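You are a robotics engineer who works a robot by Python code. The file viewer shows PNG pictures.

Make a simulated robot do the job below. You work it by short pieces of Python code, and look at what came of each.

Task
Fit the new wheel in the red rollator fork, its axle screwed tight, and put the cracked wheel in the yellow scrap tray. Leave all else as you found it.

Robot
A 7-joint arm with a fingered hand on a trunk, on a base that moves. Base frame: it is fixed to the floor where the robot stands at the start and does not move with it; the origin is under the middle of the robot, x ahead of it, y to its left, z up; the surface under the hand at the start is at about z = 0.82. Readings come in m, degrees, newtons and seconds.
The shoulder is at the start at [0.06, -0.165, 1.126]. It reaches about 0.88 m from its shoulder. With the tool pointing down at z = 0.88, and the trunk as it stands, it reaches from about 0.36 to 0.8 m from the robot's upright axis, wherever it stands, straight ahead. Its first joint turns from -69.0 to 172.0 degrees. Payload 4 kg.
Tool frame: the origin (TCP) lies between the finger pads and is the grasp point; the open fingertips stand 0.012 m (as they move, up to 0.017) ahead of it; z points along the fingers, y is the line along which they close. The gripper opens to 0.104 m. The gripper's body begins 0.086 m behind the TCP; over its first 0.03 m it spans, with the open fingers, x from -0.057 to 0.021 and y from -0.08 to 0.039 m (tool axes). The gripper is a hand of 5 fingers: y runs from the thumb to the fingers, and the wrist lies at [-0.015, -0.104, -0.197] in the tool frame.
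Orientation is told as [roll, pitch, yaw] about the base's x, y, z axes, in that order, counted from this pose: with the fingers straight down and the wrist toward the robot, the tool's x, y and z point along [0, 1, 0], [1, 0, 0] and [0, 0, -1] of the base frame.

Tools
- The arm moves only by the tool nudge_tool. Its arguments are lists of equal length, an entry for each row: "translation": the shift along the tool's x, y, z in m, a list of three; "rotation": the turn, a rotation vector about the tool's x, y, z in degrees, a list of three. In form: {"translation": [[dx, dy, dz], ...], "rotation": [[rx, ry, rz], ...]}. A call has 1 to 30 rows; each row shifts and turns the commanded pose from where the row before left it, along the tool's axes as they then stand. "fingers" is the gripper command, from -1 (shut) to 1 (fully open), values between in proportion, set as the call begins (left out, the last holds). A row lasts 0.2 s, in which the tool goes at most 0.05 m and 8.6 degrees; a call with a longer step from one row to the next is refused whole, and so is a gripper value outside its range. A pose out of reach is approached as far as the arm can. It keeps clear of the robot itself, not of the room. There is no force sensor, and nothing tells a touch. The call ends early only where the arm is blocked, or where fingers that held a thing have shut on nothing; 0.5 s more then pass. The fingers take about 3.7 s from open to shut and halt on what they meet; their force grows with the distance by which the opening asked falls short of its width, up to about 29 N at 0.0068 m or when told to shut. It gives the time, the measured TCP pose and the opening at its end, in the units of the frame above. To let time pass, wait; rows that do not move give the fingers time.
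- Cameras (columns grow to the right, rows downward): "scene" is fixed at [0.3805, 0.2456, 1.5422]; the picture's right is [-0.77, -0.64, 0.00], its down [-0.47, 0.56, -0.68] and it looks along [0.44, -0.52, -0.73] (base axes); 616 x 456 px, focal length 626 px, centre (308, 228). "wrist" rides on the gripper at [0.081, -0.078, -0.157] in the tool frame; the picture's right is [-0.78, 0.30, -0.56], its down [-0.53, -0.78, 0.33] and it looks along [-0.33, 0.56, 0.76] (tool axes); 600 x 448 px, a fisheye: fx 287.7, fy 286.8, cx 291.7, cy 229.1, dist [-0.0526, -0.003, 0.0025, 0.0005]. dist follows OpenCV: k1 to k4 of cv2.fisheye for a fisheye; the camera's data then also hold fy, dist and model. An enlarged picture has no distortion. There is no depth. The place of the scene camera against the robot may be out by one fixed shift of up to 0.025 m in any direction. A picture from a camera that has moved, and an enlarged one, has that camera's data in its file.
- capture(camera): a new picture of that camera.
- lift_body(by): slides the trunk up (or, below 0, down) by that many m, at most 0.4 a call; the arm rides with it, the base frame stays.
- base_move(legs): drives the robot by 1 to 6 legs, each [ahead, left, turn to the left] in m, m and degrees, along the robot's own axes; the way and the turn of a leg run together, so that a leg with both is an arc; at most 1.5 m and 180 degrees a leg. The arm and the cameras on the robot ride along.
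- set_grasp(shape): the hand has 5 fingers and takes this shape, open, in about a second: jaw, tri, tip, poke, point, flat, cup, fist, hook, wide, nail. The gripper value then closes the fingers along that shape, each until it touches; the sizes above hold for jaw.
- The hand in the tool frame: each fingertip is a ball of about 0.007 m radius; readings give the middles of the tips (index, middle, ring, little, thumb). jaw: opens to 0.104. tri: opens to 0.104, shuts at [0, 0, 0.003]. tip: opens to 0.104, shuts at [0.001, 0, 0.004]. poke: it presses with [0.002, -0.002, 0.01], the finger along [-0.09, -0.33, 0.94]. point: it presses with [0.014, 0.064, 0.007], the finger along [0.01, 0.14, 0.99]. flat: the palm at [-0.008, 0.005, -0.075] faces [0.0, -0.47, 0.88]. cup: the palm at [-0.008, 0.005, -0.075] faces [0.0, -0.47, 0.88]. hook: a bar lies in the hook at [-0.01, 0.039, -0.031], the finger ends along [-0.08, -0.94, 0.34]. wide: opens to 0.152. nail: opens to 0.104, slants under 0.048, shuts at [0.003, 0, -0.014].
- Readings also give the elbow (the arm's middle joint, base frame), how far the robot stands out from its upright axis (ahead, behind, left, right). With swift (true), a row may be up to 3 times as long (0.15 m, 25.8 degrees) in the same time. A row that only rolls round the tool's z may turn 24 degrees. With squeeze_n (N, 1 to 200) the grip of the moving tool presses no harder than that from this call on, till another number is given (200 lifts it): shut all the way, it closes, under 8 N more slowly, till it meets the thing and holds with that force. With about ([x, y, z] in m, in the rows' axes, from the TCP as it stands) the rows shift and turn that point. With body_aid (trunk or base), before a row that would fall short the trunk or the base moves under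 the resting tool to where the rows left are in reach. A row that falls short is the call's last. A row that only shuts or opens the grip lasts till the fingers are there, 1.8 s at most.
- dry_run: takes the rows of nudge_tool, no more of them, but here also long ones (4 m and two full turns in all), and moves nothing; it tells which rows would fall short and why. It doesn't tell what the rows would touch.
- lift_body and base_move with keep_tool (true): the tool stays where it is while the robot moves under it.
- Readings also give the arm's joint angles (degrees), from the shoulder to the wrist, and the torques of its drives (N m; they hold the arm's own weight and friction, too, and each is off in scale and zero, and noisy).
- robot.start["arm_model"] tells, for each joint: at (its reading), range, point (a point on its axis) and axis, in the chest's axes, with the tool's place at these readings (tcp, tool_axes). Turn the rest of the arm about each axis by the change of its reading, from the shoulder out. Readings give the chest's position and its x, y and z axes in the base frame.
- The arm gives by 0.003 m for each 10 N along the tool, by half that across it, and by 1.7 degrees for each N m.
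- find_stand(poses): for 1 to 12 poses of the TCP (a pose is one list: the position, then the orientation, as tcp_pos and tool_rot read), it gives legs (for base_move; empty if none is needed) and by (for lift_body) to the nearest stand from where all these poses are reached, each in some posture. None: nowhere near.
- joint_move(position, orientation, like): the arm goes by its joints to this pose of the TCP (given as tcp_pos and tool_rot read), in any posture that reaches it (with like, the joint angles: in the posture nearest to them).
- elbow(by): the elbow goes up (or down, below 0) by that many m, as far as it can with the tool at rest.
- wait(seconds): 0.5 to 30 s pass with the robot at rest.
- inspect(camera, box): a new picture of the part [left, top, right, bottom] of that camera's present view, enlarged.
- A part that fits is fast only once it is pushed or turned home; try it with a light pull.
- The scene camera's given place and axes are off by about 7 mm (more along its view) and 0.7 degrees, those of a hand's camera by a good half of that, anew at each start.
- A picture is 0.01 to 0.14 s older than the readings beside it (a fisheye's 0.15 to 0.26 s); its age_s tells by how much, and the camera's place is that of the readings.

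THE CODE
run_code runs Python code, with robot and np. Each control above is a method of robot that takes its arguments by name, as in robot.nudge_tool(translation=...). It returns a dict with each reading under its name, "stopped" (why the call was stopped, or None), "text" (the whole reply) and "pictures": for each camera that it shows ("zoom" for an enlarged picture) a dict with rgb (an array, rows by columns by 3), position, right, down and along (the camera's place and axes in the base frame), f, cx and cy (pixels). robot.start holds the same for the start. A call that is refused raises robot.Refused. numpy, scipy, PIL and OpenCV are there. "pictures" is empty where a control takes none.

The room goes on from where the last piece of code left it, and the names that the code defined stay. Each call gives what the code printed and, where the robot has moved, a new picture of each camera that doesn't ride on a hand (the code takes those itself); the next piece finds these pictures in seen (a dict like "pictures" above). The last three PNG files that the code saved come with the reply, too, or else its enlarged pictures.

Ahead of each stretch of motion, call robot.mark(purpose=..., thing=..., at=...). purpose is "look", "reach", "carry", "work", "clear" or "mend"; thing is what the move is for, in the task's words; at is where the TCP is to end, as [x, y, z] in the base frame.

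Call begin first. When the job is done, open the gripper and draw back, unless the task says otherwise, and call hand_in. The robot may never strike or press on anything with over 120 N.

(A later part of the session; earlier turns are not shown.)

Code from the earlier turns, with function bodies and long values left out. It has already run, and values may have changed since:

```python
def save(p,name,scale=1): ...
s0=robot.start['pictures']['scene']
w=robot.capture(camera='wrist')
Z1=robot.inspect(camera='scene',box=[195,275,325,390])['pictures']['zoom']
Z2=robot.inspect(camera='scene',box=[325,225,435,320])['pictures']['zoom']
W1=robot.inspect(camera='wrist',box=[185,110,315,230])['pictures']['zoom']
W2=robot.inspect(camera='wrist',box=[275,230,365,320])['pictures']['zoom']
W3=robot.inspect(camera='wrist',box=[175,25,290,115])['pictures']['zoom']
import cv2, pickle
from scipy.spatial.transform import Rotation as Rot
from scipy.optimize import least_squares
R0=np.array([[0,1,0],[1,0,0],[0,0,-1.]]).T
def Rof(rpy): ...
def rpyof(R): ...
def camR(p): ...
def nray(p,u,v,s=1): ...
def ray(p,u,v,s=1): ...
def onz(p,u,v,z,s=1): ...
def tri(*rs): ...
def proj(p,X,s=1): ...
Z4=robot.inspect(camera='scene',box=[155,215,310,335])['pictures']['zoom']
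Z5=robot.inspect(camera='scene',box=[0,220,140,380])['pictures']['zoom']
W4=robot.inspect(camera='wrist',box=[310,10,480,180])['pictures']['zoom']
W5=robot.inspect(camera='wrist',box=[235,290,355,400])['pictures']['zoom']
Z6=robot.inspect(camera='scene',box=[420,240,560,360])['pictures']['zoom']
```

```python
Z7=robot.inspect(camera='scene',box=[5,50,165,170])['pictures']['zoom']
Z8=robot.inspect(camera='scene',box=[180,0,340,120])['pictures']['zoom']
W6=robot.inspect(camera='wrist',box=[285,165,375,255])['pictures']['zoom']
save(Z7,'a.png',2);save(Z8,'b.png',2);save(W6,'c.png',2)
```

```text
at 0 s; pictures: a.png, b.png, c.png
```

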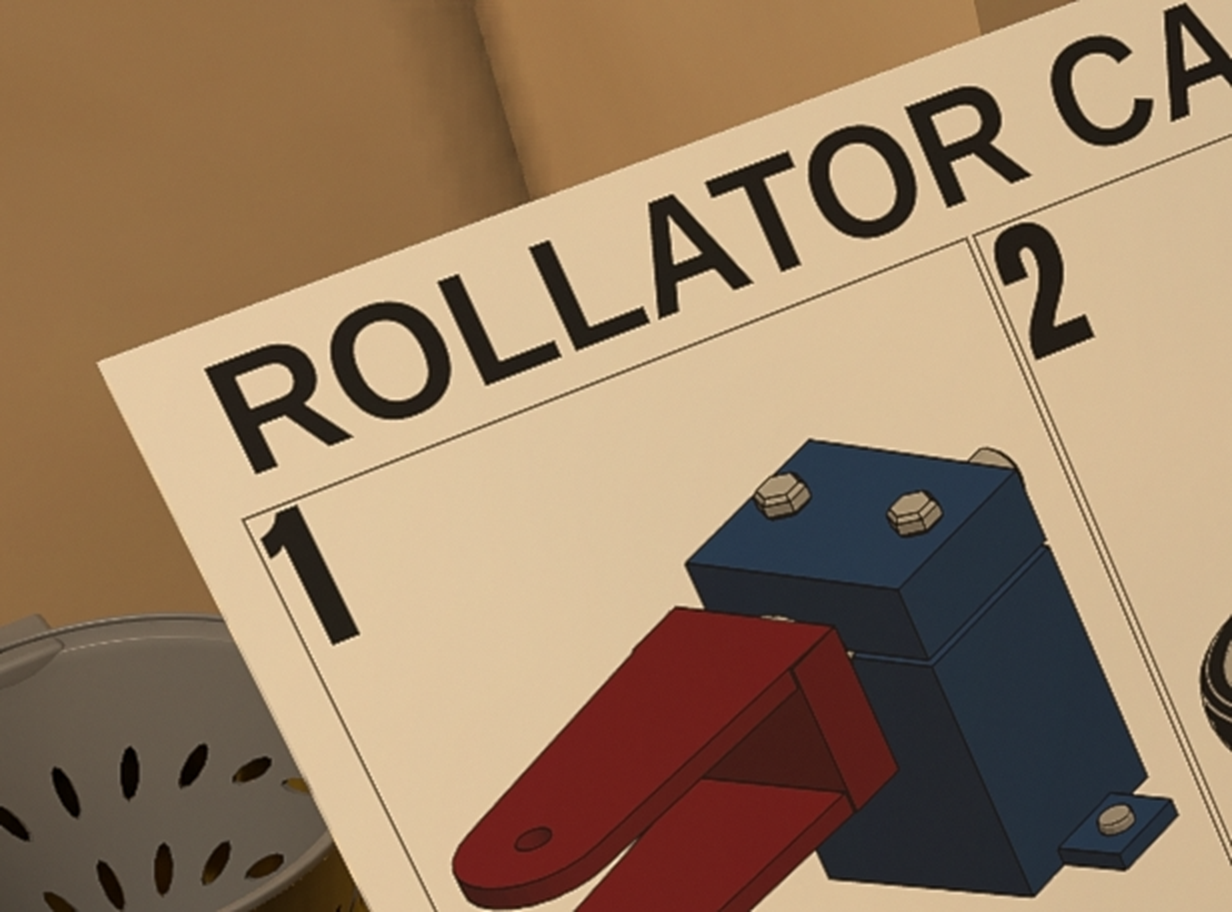

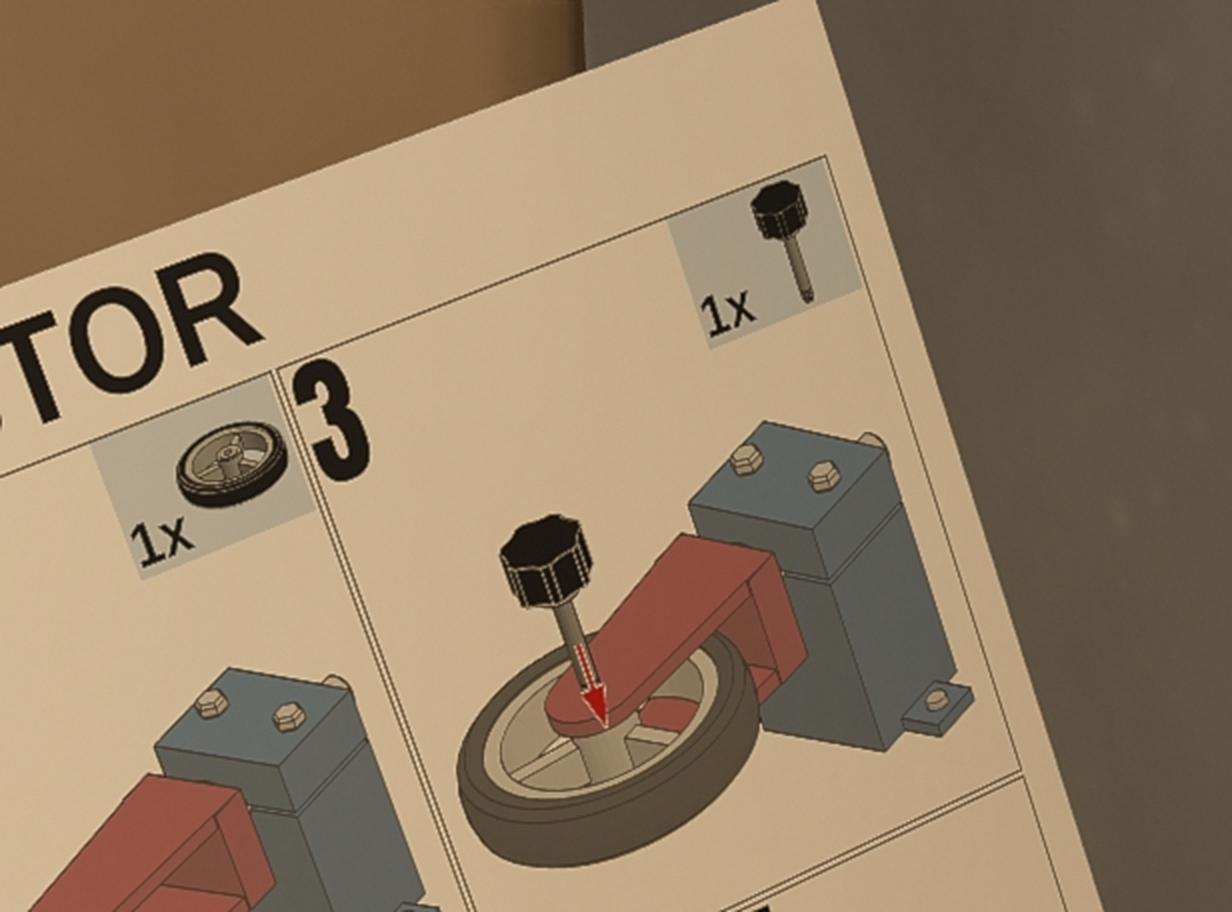

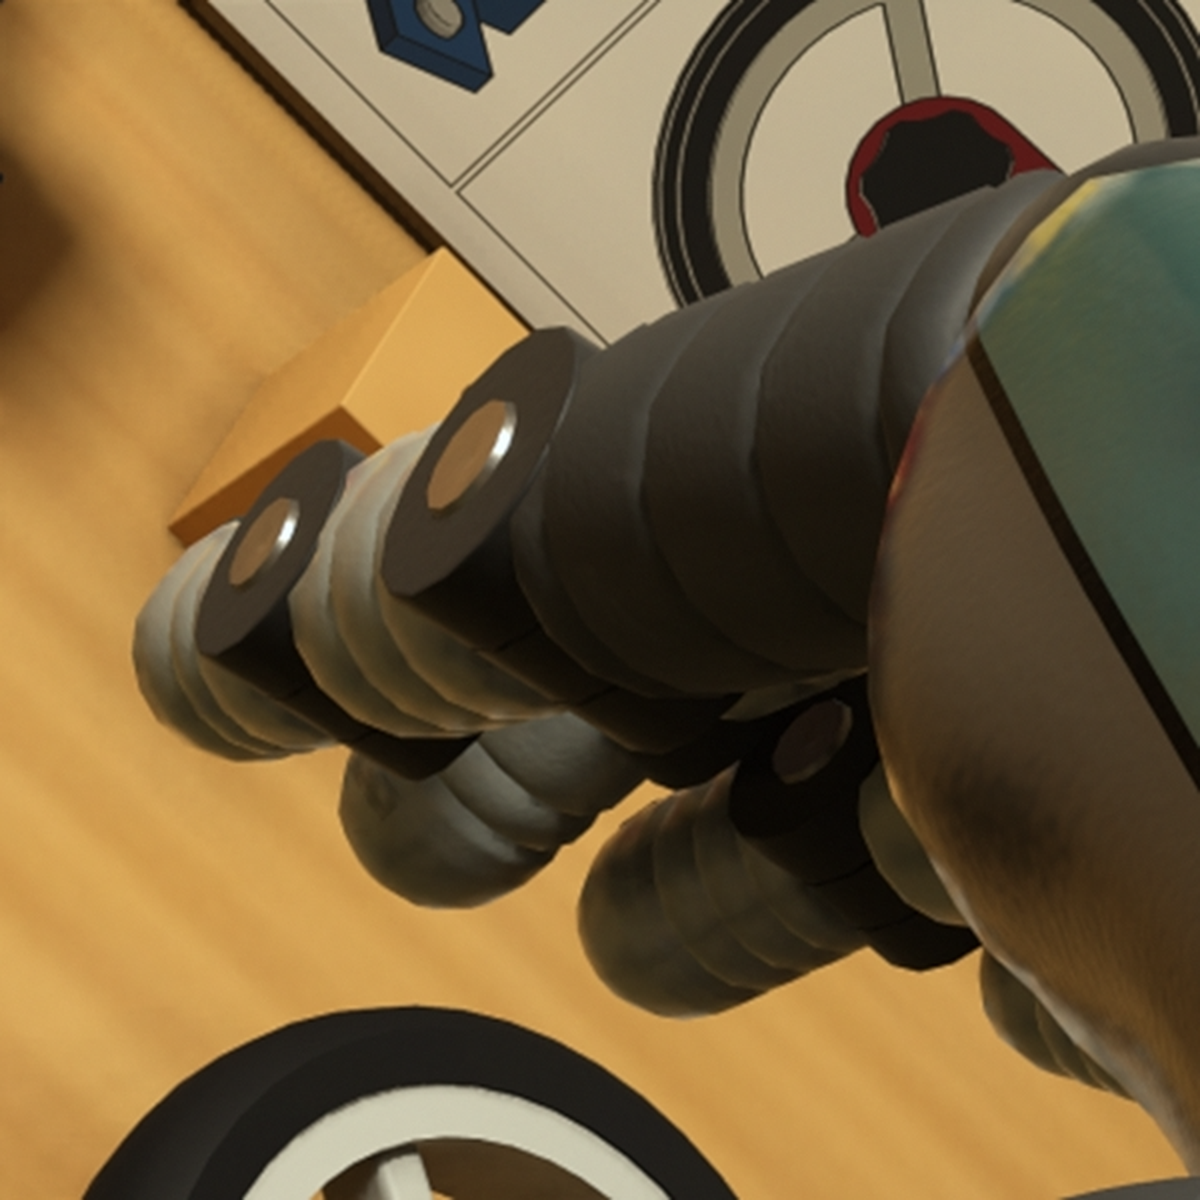

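```python
st=robot.start
Rt0=Rof(st['tool_rot']);pt0=np.array(st['tcp_pos'])
HE_R=Rt0.T@camR(W1);HE_p=Rt0.T@(W1['position']-pt0)
print(HE_p,HE_R.T)
# stations: tool pose derived from the (finely given) camera data
ST={}
def station(name,p):
    R=camR(p)@HE_R.T; ST[name]=(np.array(p['position'])-R@HE_p,R)
station('s0',W1)
OBS=[] # (cam, name, unit ray in the camera, sigma rad)
def ob(cam,p,d,s=2,sig=2.0):
    for n,(u,v) in d.items():
        OBS.append((cam,n,nray(p,u+0.5,v+0.5,s),max(sig/s/p['f'],1e-4)))
ob('scene',Z1,dict(knob0=(594,324),redL=(128,122),c1=(264,485),c2=(382,680),c3=(712,717),c4=(805,672),c5=(937,444),c6=(794,219)))
ob('s0',W1,dict(knob0=(640,658),redL=(745,346),redR=(945,547),c1=(457,479),c2=(294,576),c3=(324,850),c4=(389,926),c5=(645,1020),c6=(820,887),
   boltL=(880,238),boltR=(1041,402),footL=(594,410),footR=(900,707),fl1=(583,365),fl2=(526,414),shBL=(650,132),shBLo=(603,131)))
ob('scene',Z4,dict(redL=(357,570),redR=(616,421),boltL=(231,377),boltR=(449,257),footL=(177,772),fl1=(102,773),fl2=(168,848),
   bk1=(789,154),bk2=(914,272),bk3=(1077,176),bk4=(950,61),bk2b=(920,423),bkhole=(932,163.5),shBM=(671,111)))
ob('scene',Z5,dict(shBL=(699,425),shBLo=(677,467)))
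ob('s0',W6,dict(bk1=(443,249),bk2=(341,405),bk2b=(168,526),shBM=(456,189),h_pip=(468,455),h_dip=(261,543)))
ob('scene',Z2,dict(h_pip=(571,389),h_dip=(489,492)))
ob('scene',Z6,dict(h_tip=(463,690)))
ob('s0',W5,dict(h_tip=(318,597)))
ob('scene',Z7,dict(shTLo=(97,362),shTL=(243,519),shT12=(970,237),shhole=(533,839),shR=(205,368)))
ob('scene',Z8,dict(shTR=(825,156),shT23=(274,370),sharrow=(606,727)))
ob('s0',W4,dict(shTLo=(228,424),shTL=(190,505),shT12=(368,736),shhole=(115,663),shR=(236,466),shTR=(665,1118),shT23=(528,942),sharrow=(439,1112)))
KNOWN={} # name: (station, tool coords, sigma)
ft=st['fingertips']
for i,n in enumerate(['f_i','f_m','f_r','f_l','f_t']): KNOWN[n+'0']=('s0',np.array(ft[i]),0.0005)
ob('s0',W6,dict(f_i0=(238,655),f_m0=(447,802),f_r0=(685,912)),sig=6)
ob('s0',W5,dict(f_t0=(270,745)),sig=15)
ob('scene',Z2,dict(f_i0=(478,505)),sig=6)
ob('scene',Z6,dict(f_t0=(518,768)),sig=6)
LEVEL=[['c1','c2','c3','c4','c5','c6'],['redL','redR'],['boltL','boltR'],['footL','footR'],['bk1','bk2','bk3','bk4','bkhole'],['shBL','shBM'],['shTL','shT12','shT23','shTR'],['fl1','fl2']]
SC_p=np.array(s0['position']);SC_R=camR(s0)
PT={}
def BA(verbose=True,pose_sig=(0.0004,0.1)):
    global CAL,PT,STC
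    names=sorted({o[1] for o in OBS}); sts=list(ST)
    def cams(x):
        C={'scene':(SC_p+x[0:3],Rot.from_rotvec(x[3:6]).as_matrix()@SC_R)};T={}
        hp=HE_p+x[6:9];hR=Rot.from_rotvec(x[9:12]).as_matrix()@HE_R
        for i,s in enumerate(sts):
            p,R=ST[s];d=x[12+6*i:18+6*i];p=p+d[:3];R=Rot.from_rotvec(d[3:]).as_matrix()@R
            T[s]=(p,R);C[s]=(p+R@hp,R@hR)
        return C,T,hp,hR
    n0=12+6*len(sts);x0=np.zeros(n0+3*len(names));C,T,_,_=cams(x0);idx={n:n0+3*i for i,n in enumerate(names)}
    for n in names:
        rs=[(C[c][0],C[c][1]@d) for c,m,d,s in OBS if m==n]
        if n in KNOWN: s,q,_=KNOWN[n];X=T[s][0]+T[s][1]@q
        elif n in PT: X=PT[n]
        elif len({c for c,m,d,s in OBS if m==n})>1: X=tri(*rs)[0]
        else: o,d=rs[0];X=o+d*(0.85-o[2])/d[2]
        x0[idx[n]:idx[n]+3]=X
    cl=['scene']+sts;ci=np.array([cl.index(o[0]) for o in OBS]);pi=np.array([names.index(o[1]) for o in OBS]);D=np.array([o[2] for o in OBS]);S=np.array([o[3] for o in OBS])
    def res(x):
        C,T,_,_=cams(x);P=x[n0:].reshape(-1,3)
        Cp=np.array([C[c][0] for c in cl]);CR=np.array([C[c][1] for c in cl])
        q=np.einsum('ni,nij->nj',P[pi]-Cp[ci],CR[ci]);q/=np.linalg.norm(q,axis=1)[:,None]
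        r=[((q-D)/S[:,None]).ravel(),x[0:3]/0.015,x[3:6]/np.radians(0.7),x[6:9]/0.004,x[9:12]/np.radians(0.4)]
        for i in range(len(sts)):
            d=x[12+6*i:18+6*i];r+=[d[:3]/pose_sig[0],d[3:]/np.radians(pose_sig[1])]
        for n,(s,q,sg) in KNOWN.items():
            if n in idx: r.append((x[idx[n]:idx[n]+3]-T[s][0]-T[s][1]@q)/sg)
        for g in LEVEL:
            z=np.array([x[idx[n]+2] for n in g if n in idx]);r.append((z-z.mean())/(0.0005 if g[0]=='c1' else 0.0002))
        r.append([(x[idx['bk2b']+2]-0.82)/0.005]);r.append((x[n0:]-x0[n0:])/1.0)
        return np.concatenate(r)
    sol=least_squares(res,x0,x_scale=0.001,loss='soft_l1',f_scale=2.0,max_nfev=60);x=sol.x
    C,T,hp,hR=cams(x);CAL=dict(sp=C['scene'][0],sR=C['scene'][1],hp=hp,hR=hR);STC=C
    PT={n:x[idx[n]:idx[n]+3].copy() for n in names}
    cov=np.linalg.inv(sol.jac.T@sol.jac);sd=np.sqrt(np.diag(cov))
    e=np.linalg.norm(res(x)[:3*len(OBS)].reshape(-1,3),axis=1)
    print('scene',x[:3],np.degrees(x[3:6]),'hand',x[6:9],np.degrees(x[9:12]),'sd',sd[6:9],'rms',np.sqrt((e**2).mean()))
    print('bad',[(o[0],o[1],round(v,1)) for o,v in zip(OBS,e) if v>2.5])
    for i,s in enumerate(sts): print(s,x[12+6*i:15+6*i],np.degrees(x[15+6*i:18+6*i]))
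    if verbose:
        for n in (names if verbose is True else verbose): print(n,PT[n],sd[idx[n]:idx[n]+3])
BA()
```

```text
[ 0.0804 -0.0779 -0.1577] [[-0.7758  0.295  -0.5578]
 [-0.5347 -0.7767  0.3328]
 [-0.335   0.5564  0.7603]]
scene [-0.0103 -0.0181 -0.0082] [-1.1112  0.1877  0.3354] hand [-0.0005  0.0022  0.0026] [0.2226 0.2784 0.1299] sd [0.0012 0.0012 0.0014] rms 0.6108644265961487
bad []
s0 [ 0.  0. -0.] [ 0.0113  0.0078 -0.0109]
bk1 [ 0.8234 -0.2049  0.8669] [0.0038 0.0024 0.0034]
bk2 [ 0.7848 -0.198   0.8669] [0.0034 0.0023 0.0034]
bk2b [ 0.7844 -0.1976  0.8239] [0.0036 0.0024 0.0037]
bk3 [ 0.778  -0.2367  0.8669] [0.0034 0.0026 0.0034]
bk4 [ 0.8169 -0.2435  0.8669] [0.0038 0.0027 0.0034]
bkhole [ 0.8011 -0.221   0.8669] [0.0036 0.0025 0.0034]
boltL [ 0.8221 -0.071   0.9203] [0.0034 0.0017 0.0028]
boltR [ 0.8144 -0.1141  0.9203] [0.0034 0.0018 0.0028]
c1 [ 0.7208 -0.0308  0.9033] [0.0026 0.0014 0.0027]
c2 [ 0.6834 -0.0186  0.9032] [0.0023 0.0013 0.0027]
c3 [ 0.6427 -0.0453  0.9032] [0.0019 0.0012 0.0027]
c4 [ 0.6375 -0.0597  0.9033] [0.0019 0.0012 0.0027]
c5 [ 0.649  -0.1025  0.9034] [0.002  0.0013 0.0027]
c6 [ 0.6936 -0.1199  0.9033] [0.0024 0.0015 0.0027]
f_i0 [ 0.5687 -0.1043  1.0665] [0.0006 0.0006 0.0006]
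f_m0 [ 0.5693 -0.1212  1.0654] [0.0006 0.0006 0.0006]
f_r0 [ 0.57   -0.1378  1.0694] [0.0006 0.0006 0.0006]
f_t0 [ 0.4518 -0.1107  1.0678] [0.0006 0.0006 0.0006]
fl1 [ 0.8393 -0.0393  0.826 ] [0.0038 0.002  0.0037]
fl2 [ 0.8174 -0.0357  0.826 ] [0.0036 0.0019 0.0037]
footL [ 0.8267 -0.0466  0.8297] [0.0037 0.002  0.0037]
footR [ 0.8101 -0.1393  0.8297] [0.0038 0.0022 0.0037]
h_dip [ 0.5631 -0.0959  1.0817] [0.0012 0.0009 0.0014]
h_pip [ 0.5546 -0.0939  1.1055] [0.0012 0.0009 0.0013]
h_tip [ 0.4575 -0.1001  1.0889] [0.0009 0.0014 0.0022]
knob0 [ 0.687  -0.0692  0.9335] [0.0023 0.0013 0.0026]
redL [ 0.7801 -0.0598  0.914 ] [0.003  0.0016 0.0028]
redR [ 0.7708 -0.1106  0.914 ] [0.003  0.0017 0.0028]
shBL [ 0.9075 -0.0229  0.8333] [0.0045 0.0023 0.0038]
shBLo [ 0.908  -0.0142  0.8243] [0.0045 0.0023 0.004 ]
shBM [ 0.8727 -0.2197  0.8334] [0.0044 0.0028 0.0038]
shR [ 1.0482 -0.0532  1.0794] [0.0058 0.0028 0.0032]
shT12 [ 1.015  -0.1779  1.0578] [0.0052 0.0029 0.0029]
shT23 [ 0.9917 -0.3105  1.0578] [0.0053 0.0036 0.0029]
shTL [ 1.0384 -0.0464  1.0579] [0.0054 0.0027 0.0029]
shTLo [ 1.0542 -0.0393  1.0851] [0.0058 0.0029 0.0032]
shTR [ 0.9683 -0.4417  1.0579] [0.0055 0.0047 0.0029]
sharrow [ 0.9394 -0.3423  0.985 ] [0.0056 0.0045 0.004 ]
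shhole [ 1.0006 -0.0594  1.0022] [0.0054 0.0026 0.0034]
at 0 s; pictures: none, as the robot has not moved
```

```python
def fix(p,stn=None):
    q=dict(p)
    if np.allclose(p['position'],SC_p,atol=1e-3): P,R=CAL['sp'],CAL['sR']
    elif stn: P,R=STC[stn]
    else:
        Rt=camR(p)@HE_R.T;pt=np.array(p['position'])-Rt@HE_p;P,R=pt+Rt@CAL['hp'],Rt@CAL['hR']
    q.update(position=P,right=R[:,0],down=R[:,1],along=R[:,2]);return q
def circ(views,x0,z=None,r=None,s=2):
    def f(x):
        zz=x[2] if z is None else z; rr=x[3] if r is None else r
        return np.array([np.linalg.norm(onz(p,u+.5,v+.5,zz,s)[:2]-x[:2])-rr for p,pts in views for u,v in pts]+list(1e-6*(x-x0)))
    x0=np.array(x0,float);so=least_squares(f,x0,x_scale=1e-3);return so.x,round(float(np.abs(so.fun).max()),5)
z1,w1,z2,w2=fix(Z1),fix(W1,'s0'),fix(Z2),fix(W2,'s0')
print('old rim inner',circ([(z1,[(319,470),(882,465),(600,694),(430,648),(780,645),(760,263),(640,226)]),(w1,[(316,690),(490,525),(785,800),(600,978),(400,886),(730,935)])],[.687,-.069,.9,.043]))
print('old rim outer',circ([(z1,[(272,460),(928,465),(600,733),(620,186)]),(w1,[(274,690),(480,486),(821,800),(610,1015)])],[.687,-.069,.9,.05]))
print('new rim inner',circ([(z2,[(327,400),(930,450),(650,654),(400,258),(470,609),(830,611)]),(w2,[(368,520),(580,260),(800,402),(440,775),(420,345)])],[.66,-.33,.89,.043]))
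print('new rim outer',circ([(z2,[(277,400),(980,455),(650,692),(400,205)]),(w2,[(324,520),(570,209),(878,451),(478,887)])],[.66,-.33,.89,.05]))
print('knob',circ([(z1,[(590,234),(500,272),(480,352),(550,416),(650,405),(706,335),(678,262)]),(w1,[(595,561),(675,574),(733,640),(728,718),(660,748),(578,708),(546,620)])],[.687,-.069,.93,.018]))
w3,z5=fix(W3,'s0'),fix(Z5)
print(tri(ray(w3,790,987,2),ray(z5,512,482,2)),tri(ray(w3,1075,795,2),ray(z5,230,93,2)))
for uv in [(790,987),(1075,795),(645,323),(252,435)]: print(onz(w3,*uv,0.862,2))
wf=fix(w['pictures']['wrist'],'s0')
for uv in [(68,184),(497,566),(352,45)]: print('table',onz(wf,*uv,0.822,1.5))
```

```text
old rim inner (array([ 0.6866, -0.0688,  0.9026,  0.0425]), 0.0012)
old rim outer (array([ 0.6873, -0.0691,  0.903 ,  0.0496]), 0.00031)
new rim inner (array([ 0.6416, -0.2625,  0.882 ,  0.0424]), 0.00067)
new rim outer (array([ 0.6417, -0.2623,  0.883 ,  0.0493]), 0.00053)
knob (array([ 0.6871, -0.0688,  0.9345,  0.017 ]), 0.00078)
(array([0.9121, 0.023 , 0.8545]), [0.0012, 0.0012]) (array([ 1.0685, -0.0041,  0.854 ]), [0.0004, 0.0004])
[0.904  0.0213 0.862 ]
[ 1.0543 -0.0044  0.862 ]
[1.0827 0.1535 0.862 ]
[0.9327 0.1806 0.862 ]
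table [0.6203 0.2918 0.822 ]
table [ 0.5008 -0.3824  0.822 ]
table [1.2049 0.1906 0.822 ]
at 0 s; pictures: none, as the robot has not moved
```

```python
AM=st['arm_model'];Q0=np.array(AM['at']);QR=np.array(AM['range']);AP=np.array(AM['point']);AX=np.array(AM['axis']);AX=AX/np.linalg.norm(AX,axis=1)[:,None]
TP=np.array(AM['tcp']);TR=np.array(AM['tool_axes']).T
u_,_,v_=np.linalg.svd(TR);TR=u_@v_
KS=[np.array([[0,-a[2],a[1]],[a[2],0,-a[0]],[-a[1],a[0],0]]) for a in AX]
def fk(q):
    R=np.eye(3);t=np.zeros(3);ps=[];ax=[]
    for i in range(7):
        ps.append(R@AP[i]+t);ax.append(R@AX[i]);a=np.radians(q[i]-Q0[i])
        Ri=np.eye(3)+np.sin(a)*KS[i]+(1-np.cos(a))*KS[i]@KS[i]
        t=t+R@(AP[i]-Ri@AP[i]);R=R@Ri
    return R@TP+t,R@TR,np.array(ps),np.array(ax)
QM=QR.mean(1);QH=(QR[:,1]-QR[:,0])/2
def ik(p,R,q,it=40,null=True):
    q=np.array(q,float)
    for k in range(it):
        P,Rr,ps,ax=fk(q);e=np.r_[p-P,0.3*Rot.from_matrix(R@Rr.T).as_rotvec()]
        J=np.r_[np.cross(ax,P-ps).T,0.3*ax.T];Ji=J.T@np.linalg.inv(J@J.T+1e-4*np.eye(6))
        dq=Ji@e
        if null and k<it-6: dq+=(np.eye(7)-Ji@J)@(-0.25*((q-QM)/QH)**5)
        dq*=min(1,0.3/max(np.abs(dq).max(),1e-9));q=np.clip(q+np.degrees(dq),QR[:,0],QR[:,1])
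    return q,np.linalg.norm(e)
for a,b in [((628,690),'old'),((820,318),'old'),((350,400),'old')]:
    X=onz(z1,*a,0.898,2);print(b,np.degrees(np.arctan2(X[1]+0.069,X[0]-0.687)))
for a in [(528,280),(465,802)]:
    X=onz(w2,*a,0.878,2);print('new',np.degrees(np.arctan2(X[1]+0.2624,X[0]-0.6416)))
KN=np.array([0.6871,-0.069,0.928])
import time;t0=time.time()
for bx,by,dz in [(0,0,0),(0,0,.15),(.1,0,.15),(.1,0,.28),(.2,0,0),(.2,0,.15),(.2,0,.28),(.2,.08,.15),(.2,.08,.28),(.26,.05,.28)]:
    ch=np.array([bx,by,1.126+dz]);q,e=ik(KN-ch,Rof([0,0,0]),Q0,80);qs=q;lim=[]
    for sg in (1,-1):
        q=qs;y=0
        while abs(y)<300:
            q2,e=ik(KN-ch,Rof([0,0,y+sg*10]),q,16)
            if e>1e-3: break
            q=q2;y+=sg*10
        lim.append((y,q.round()))
    print((bx,by,dz),qs.round(),lim,'tray',round(ik(np.array([.955,.075,.85])-ch,Rof([0,0,20]),qs,60)[1],3))
print(time.time()-t0)
print(robot.find_stand(poses=[[*KN,0,0,y] for y in (-45,0,45,90,135)]+[[.955,.075,.85,0,0,20],[.801,-.221,.9,0,0,0],[.59,-.262,.87,0,0,0]])['text'])
```

```text
old 138.49040597045575
old -98.75533360595846
old 23.663695023560503
new 38.62406806841185
new 159.72963221388238
(0, 0, 0) [  96.   30. -101.   80. -114.   61. -121.] [(30, array([  93.,   33.,  -95.,   75.,  -96.,   51., -165.])), (-90, array([  95.,   -4., -111.,   32., -100.,  104.,  -59.]))] tray 0.234
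(0, 0, 0.15) [  82.   26. -105.   74. -127.   50. -113.] [(30, array([  82.,   29., -104.,   68., -100.,   35., -163.])), (-80, array([  81.,   -3., -108.,   32., -113.,   90.,  -60.]))] tray 0.22
(0.1, 0, 0.15) [  80.   37. -102.   99. -140.   62. -100.] [(40, array([  86.,   41., -110.,   93., -110.,   32., -156.])), (-300, array([ 73.,  42., -91.,  85., -88.,  42., 158.]))] tray 0.164
(0.1, 0, 0.28) [  66.   31. -104.   84. -153.   51.  -95.] [(40, array([  76.,   32., -121.,   78., -119.,   16., -148.])), (-110, array([  67.,   -4., -107.,   29., -108.,   95.,  -30.]))] tray 0.151
(0.2, 0, 0) [  98.   46. -100.  126. -124.   78.  -94.] [(50, array([  93.,   56.,  -94.,  118.,  -98.,   52., -164.])), (-290, array([ 96.,  54., -98., 111., -77.,  50., 162.]))] tray 0.0
(0.2, 0, 0.15) [  75.   44. -102.  120. -149.   73.  -90.] [(50, array([  84.,   51., -110.,  112., -118.,   33., -156.])), (-300, array([  52.,   51.,  -68.,  108., -110.,   52.,  172.]))] tray 0.057
(0.2, 0, 0.28) [  60.   39. -104.  104. -164.   63.  -86.] [(60, array([  84.,   36., -135.,   94., -128.,    6., -149.])), (-300, array([  35.,   42.,  -63.,   94., -116.,   44.,  159.]))] tray 0.12
(0.2, 0.08, 0.15) [  65.   58.  -90.  121. -149.   67. -103.] [(40, array([  77.,   63., -102.,  114., -119.,   35., -158.])), (-300, array([ 62.,  62., -82., 106., -94.,  43., 158.]))] tray 0.023
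(0.2, 0.08, 0.28) [  47.   51.  -87.  106. -164.   56. -100.] [(50, array([  81.,   48., -131.,   95., -127.,    8., -153.])), (0, array([  47.,   51.,  -87.,  106., -164.,   56., -100.]))] tray 0.153
(0.26, 0.05, 0.28) [  50.   51.  -98.  116. -164.   64.  -88.] [(0, array([  50.,   51.,  -98.,  116., -164.,   64.,  -88.])), (0, array([  50.,   51.,  -98.,  116., -164.,   64.,  -88.]))] tray 0.052
0.9899072647094727
legs: [[0.3, 0.225, 0.0]]
by: 0.0
at 0 s; pictures: scene
```

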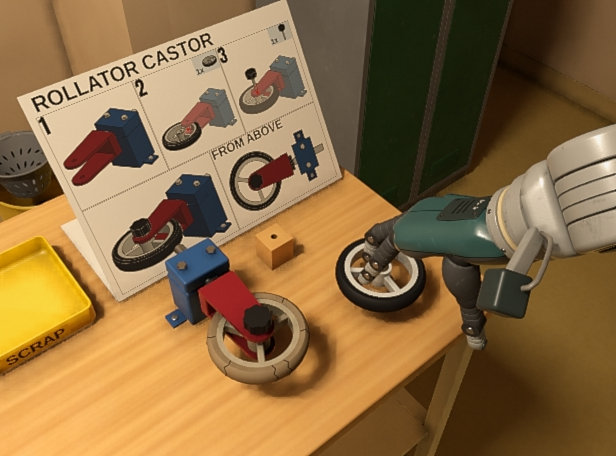

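```python
for bx,by,dz in [(.2,.04,0),(.2,.04,.08),(.23,.04,0),(.23,.04,.06),(.23,.04,.12),(.23,.1,0),(.23,.1,.1),(.2,.1,.1)]:
    ch=np.array([bx,by,1.126+dz]);q,e=ik(KN-ch,Rof([0,0,20]),Q0,80);qs=q;L=[];E=[]
    for y in range(20,-260,-10):
        q,e=ik(KN-ch,Rof([0,0,y]),q,16);L.append(q);E.append(e)
    L=np.array(L);print((bx,by,dz),'min',L.min(0).round(),'max',L.max(0).round(),round(max(E),4))
    for n,p,y in [('tray',[.955,.075,.845],20),('block',[.801,-.221,.89],0),('new',[.60,-.295,.87],39),('out',[.55,-.06,.89],20)]:
        q,e=ik(np.array(p)-ch,Rof([0,0,y]),qs,60);q,e=ik(np.array(p)-ch,Rof([0,0,y]),q,30,null=False);print('    ',n,q.round(),round(e,4))
for uv in [(88,541),(150,572),(205,625)]: print([onz(wf,*uv,z,1.5) for z in (0.15,0.3)])
for uv in [(300,522),(125,325)]: print([onz(wf,*uv,z,1.5) for z in (0.0,0.3)])
```

```text
(0.2, 0.04, 0) min [  91.   19. -123.   78. -125.   65. -127.] max [115.  59. -91. 128. -46. 106. 108.] 0.0
     tray [  85.    7.  -98.   43. -100.   45. -157.] 0.0
     block [  87.   62.  -93.  100. -118.   57. -133.] 0.0
     new [ 100.   98. -109.  117.  -80.   48. -172.] 0.1802
     out [  76.   68.  -87.  144. -135.   74. -111.] 0.0662
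(0.2, 0.04, 0.08) min [  77.   20. -122.   76. -139.   60. -124.] max [103.  58. -90. 126. -54. 102. 105.] 0.0
     tray [  77.    3.  -99.   33. -100.   38. -162.] 0.0
     block [  78.   60.  -94.   97. -127.   49. -129.] 0.0
     new [  72.   93.  -98.  113.  -80.   32. -172.] 0.2055
     out [  52.   65.  -82.  144. -155.   71. -113.] 0.017
(0.23, 0.04, 0) min [  89.   21. -123.   86. -126.   67. -124.] max [117.  62. -89. 133. -47. 104. 112.] 0.0
     tray [  87.   13. -102.   57. -105.   45. -146.] 0.0
     block [  85.   67.  -90.  107. -120.   59. -131.] 0.0
     new [ 113.  105. -120.  122.  -83.   53. -172.] 0.1805
     out [  73.   71.  -86.  144. -138.   76. -110.] 0.1206
(0.23, 0.04, 0.06) min [  78.   21. -122.   85. -138.   64. -122.] max [108.  61. -89. 132. -53. 101. 109.] 0.0
     tray [  82.   10. -104.   52. -107.   40. -146.] 0.0
     block [  77.   65.  -91.  104. -127.   53. -128.] 0.0
     new [  95.  100. -116.  119.  -83.   38. -172.] 0.2
     out [  54.   68.  -84.  144. -155.   74. -111.] 0.0828
(0.23, 0.04, 0.12) min [  66.   21. -122.   82. -148.   60. -121.] max [ 98.  60. -88. 129. -59.  99. 106.] 0.0
     tray [  76.    7. -105.   44. -107.   34. -149.] 0.0
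     block [  69.   63.  -91.  100. -135.   47. -124.] 0.0
     new [  70.   94. -105.  113.  -81.   24. -172.] 0.2219
     out [  30.   64.  -72.  144. -164.   71. -116.] 0.0227
(0.23, 0.1, 0) min [  83.   31. -124.   87. -127.   64. -136.] max [117.  72. -83. 134. -49. 106. 105.] 0.0
     tray [  87.   21. -101.   62. -104.   44. -150.] 0.0
     block [  83.   72.  -88.  102. -115.   55. -142.] 0.0
     new [ 144.  115. -137.  111.  -85.   71. -172.] 0.236
     out [  58.   90.  -71.  144. -132.   61. -124.] 0.1144
(0.23, 0.1, 0.1) min [  65.   31. -122.   85. -145.   54. -132.] max [101.  70. -83. 131. -57. 101.  99.] 0.0
     tray [  78.   16. -105.   52. -106.   35. -151.] 0.0
     block [  72.   69.  -91.   97. -125.   43. -135.] 0.0
     new [ 144.  114. -147.  103.  -82.   57. -172.] 0.299
     out [  26.   80.  -64.  144. -160.   57. -118.] 0.0337
(0.2, 0.1, 0.1) min [  70.   28. -121.   76. -143.   52. -133.] max [100.  67. -87. 125. -56. 102.  96.] 0.0
     tray [  76.   10.  -98.   37.  -98.   36. -166.] 0.0
     block [  76.   64.  -95.   91. -121.   41. -138.] 0.0
     new [  85.   92. -112.  100.  -62.   35. -172.] 0.3221
     out [  35.   77.  -68.  143. -154.   57. -121.] 0.0
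[array([0.1813, 0.1513, 0.15  ]), array([0.2168, 0.1259, 0.3   ])]
[array([ 0.2041, -0.0212,  0.15  ]), array([ 0.2364, -0.0225,  0.3   ])]
[array([ 0.1403, -0.1916,  0.15  ]), array([ 0.1815, -0.1692,  0.3   ])]
[array([ 0.5253, -0.3584,  0.    ]), array([ 0.5033, -0.2782,  0.3   ])]
[array([0.7472, 0.3793, 0.    ]), array([0.6708, 0.2789, 0.3   ])]
at 0 s; pictures: none, as the robot has not moved
```

```python
robot.mark(purpose='reach',thing='axle knob',at=[0.687,-0.069,0.928])
r=robot.base_move(legs=[[0.21,0.03,0]]);print(r['text'])
r=robot.set_grasp(shape='tri');print(r['text'])
last=r
wc=robot.capture(camera='wrist')['pictures']['wrist'];save(wc,'a.png',2)
```

```text
t: 2.3
tcp_pos: [0.7193, -0.0798, 1.0695]
tool_rot: [0.1, 0.2, 0.0]
opening: 0.1035
shape: jaw
fingertips: [[0.0058, 0.058, 0.003], [-0.0106, 0.0587, 0.0044], [-0.0275, 0.0593, 0.0003], [-0.0427, 0.0571, -0.0185], [-0.0005, -0.0586, 0.002]]
joint angles: [83.9, 43.6, -55.2, 118.1, -116.0, 105.1, -118.4]
joint torques: [11.17, 0.11, 7.52, -0.03, -0.72, -0.19, -0.3]
elbow: [0.5256, -0.357, 1.1096]
trunk travel left (down, up): [-0.621, 0.289]
robot x, y, heading: [0.2058, 0.0289, 0.2]
stands out: [0.587, 0.24, 0.24, 0.467]
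chest position: [0.2118, 0.0285, 1.1264]
chest axes: [[1.0, 0.0009, -0.0028], [-0.0009, 1.0, 0.0025], [0.0028, -0.0025, 1.0]]
t: 3.2
tcp_pos: [0.7191, -0.0797, 1.0697]
tool_rot: [0.1, 0.1, 0.0]
opening: 0.1023
shape: tri
fingertips: [[0.0087, 0.058, 0.0038], [-0.0091, 0.0592, 0.0041], [-0.0253, -0.0069, -0.0519], [-0.0364, -0.009, -0.0563], [-0.0005, -0.0586, 0.002]]
joint angles: [83.9, 43.6, -55.2, 118.2, -116.0, 105.1, -118.4]
joint torques: [11.37, 0.29, 7.39, -0.43, -0.75, -0.25, -0.34]
elbow: [0.5278, -0.3586, 1.1106]
trunk travel left (down, up): [-0.621, 0.289]
robot x, y, heading: [0.2061, 0.029, 0.2]
stands out: [0.586, 0.24, 0.24, 0.467]
chest position: [0.2119, 0.0286, 1.1264]
chest axes: [[1.0, 0.0009, -0.0025], [-0.0009, 1.0, 0.0025], [0.0025, -0.0025, 1.0]]
at 3 s; pictures: scene, a.png
```

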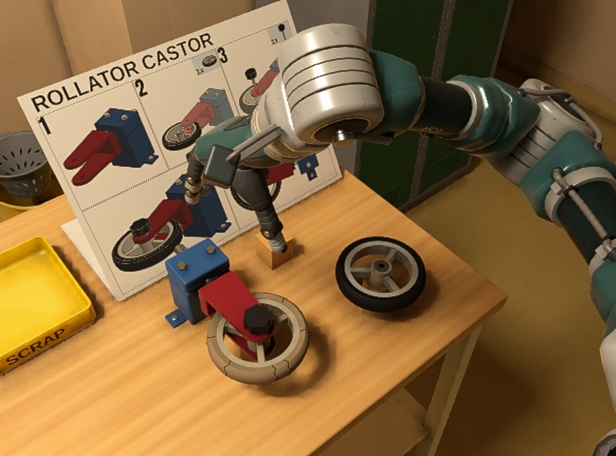

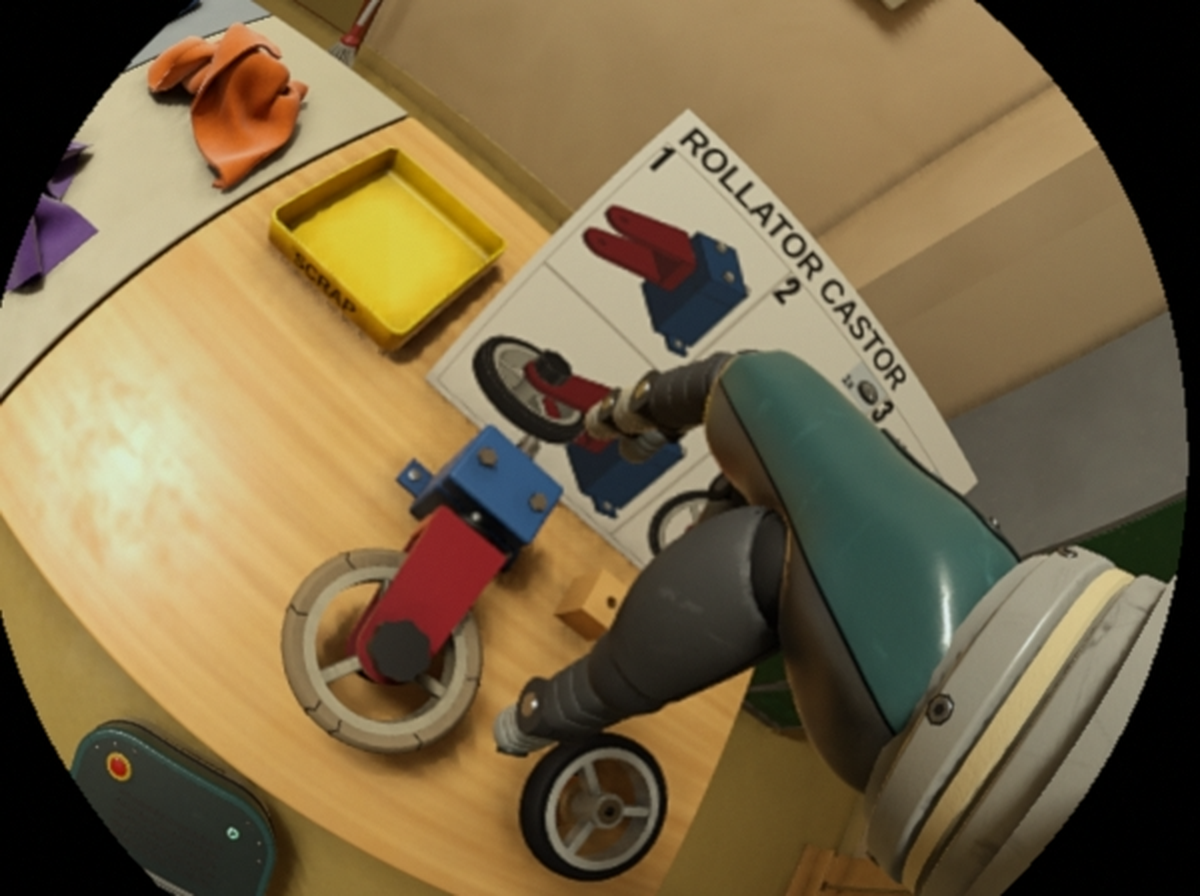

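```python
def zoom(cam,box,name=None,s=2):
    p=robot.inspect(camera=cam,box=[int(round(b)) for b in box])['pictures']['zoom']
    if name: save(p,name,s)
    return p
A1=zoom('wrist',[135,260,260,385],'a.png');A2=zoom('wrist',[190,175,325,325],'b.png');A3=zoom('wrist',[250,355,340,445],'c.png')
```

```text
at 3 s; pictures: a.png, b.png, c.png
```

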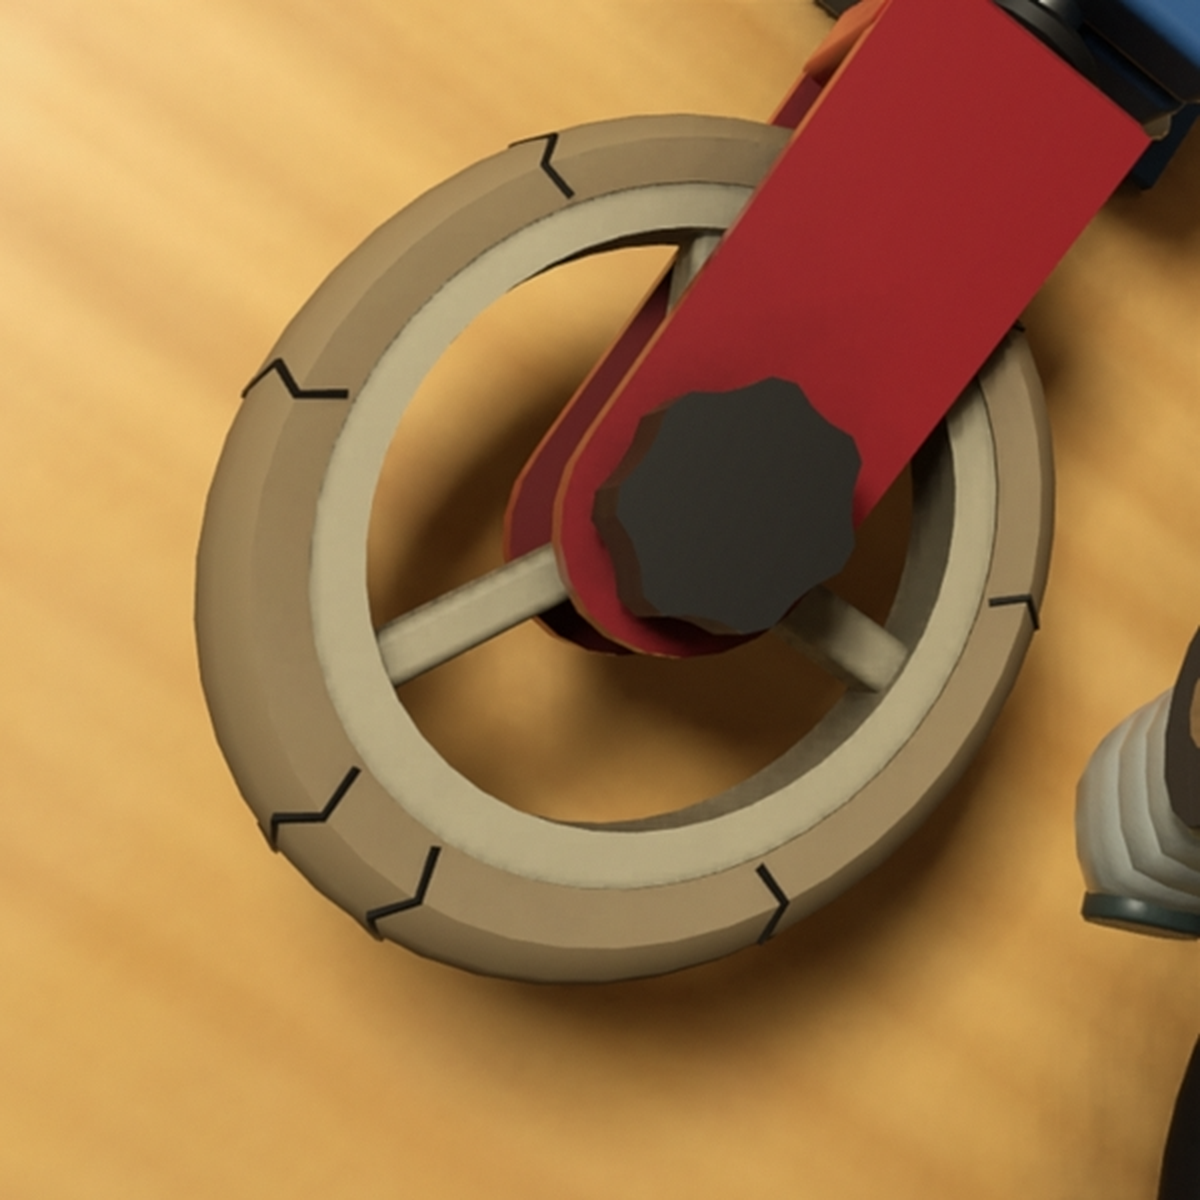

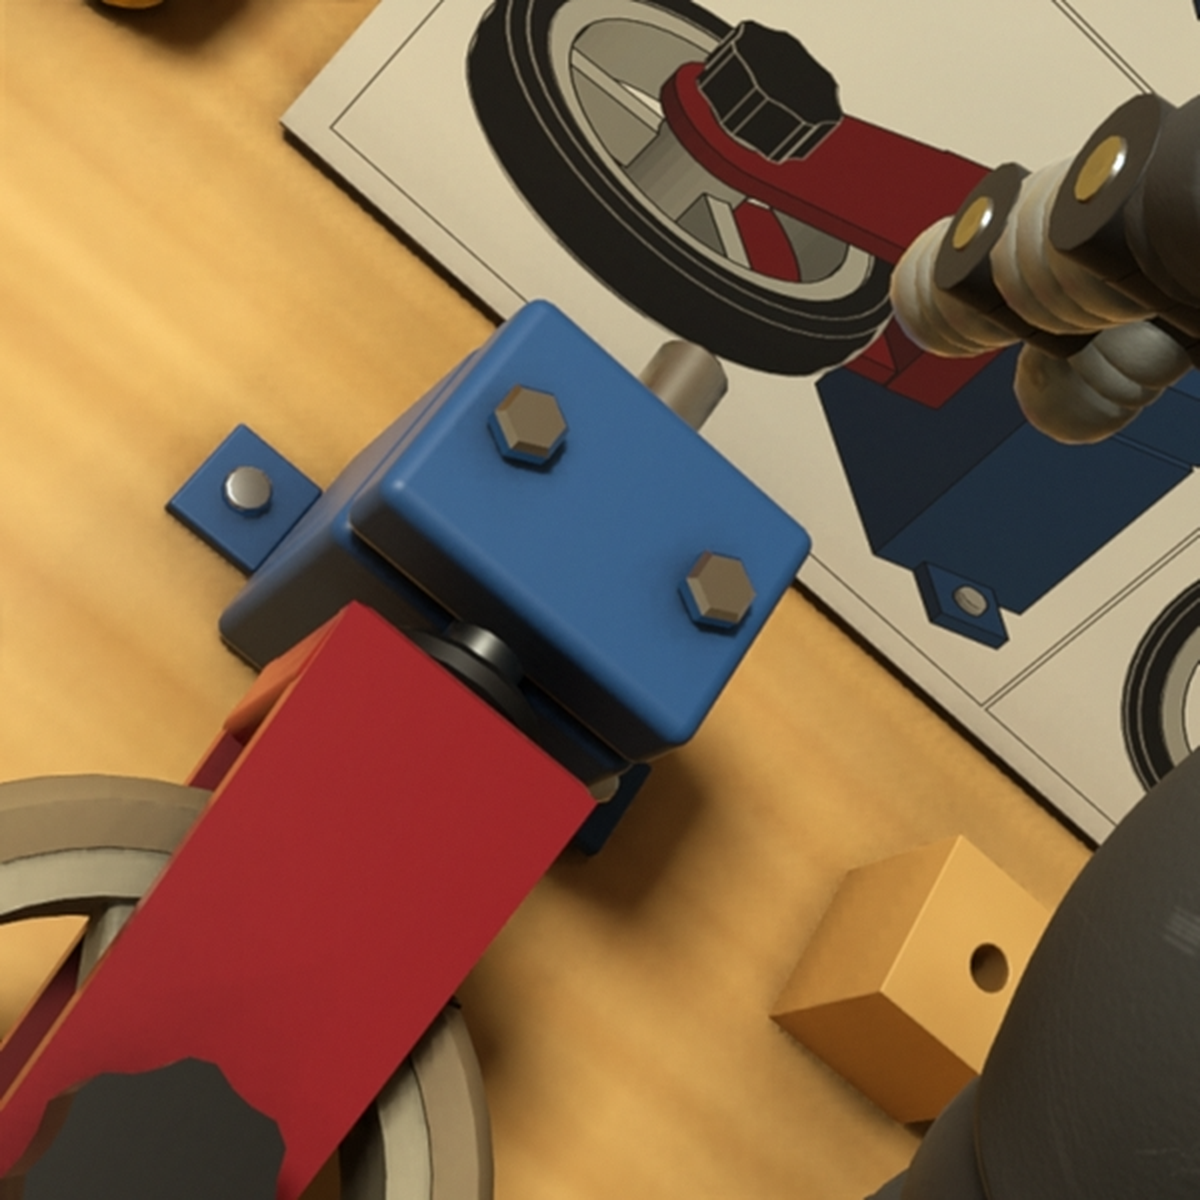

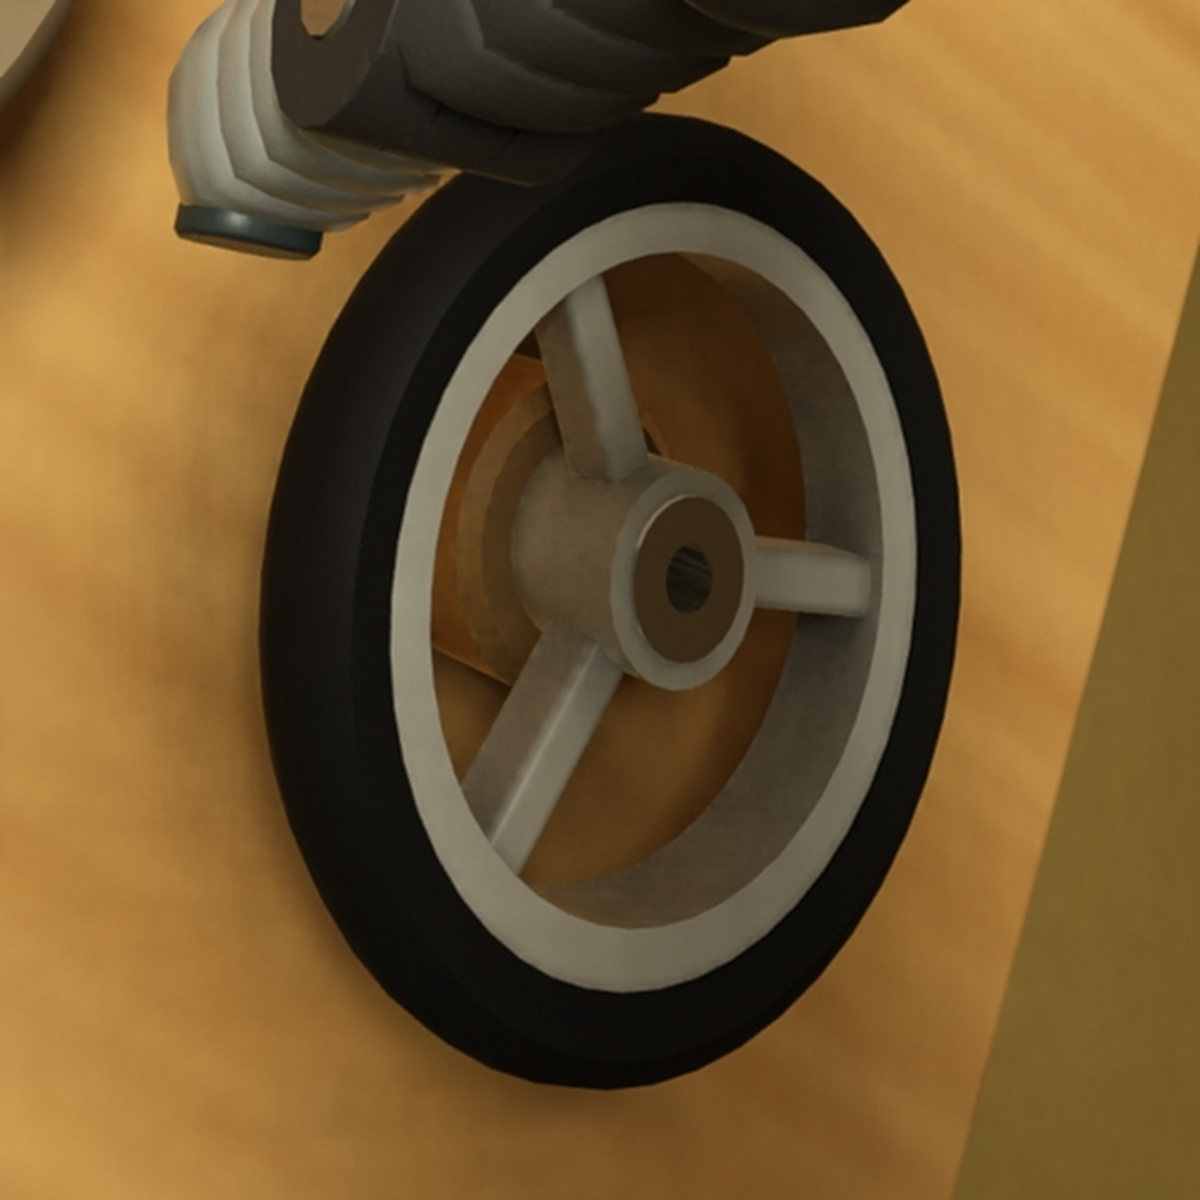

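```python
A4=zoom('wrist',[270,45,410,185],'a.png');B1=zoom('scene',[328,232,432,318],'b.png');B2=zoom('scene',[170,160,305,262],'c.png')
```

```text
at 3 s; pictures: a.png, b.png, c.png
```

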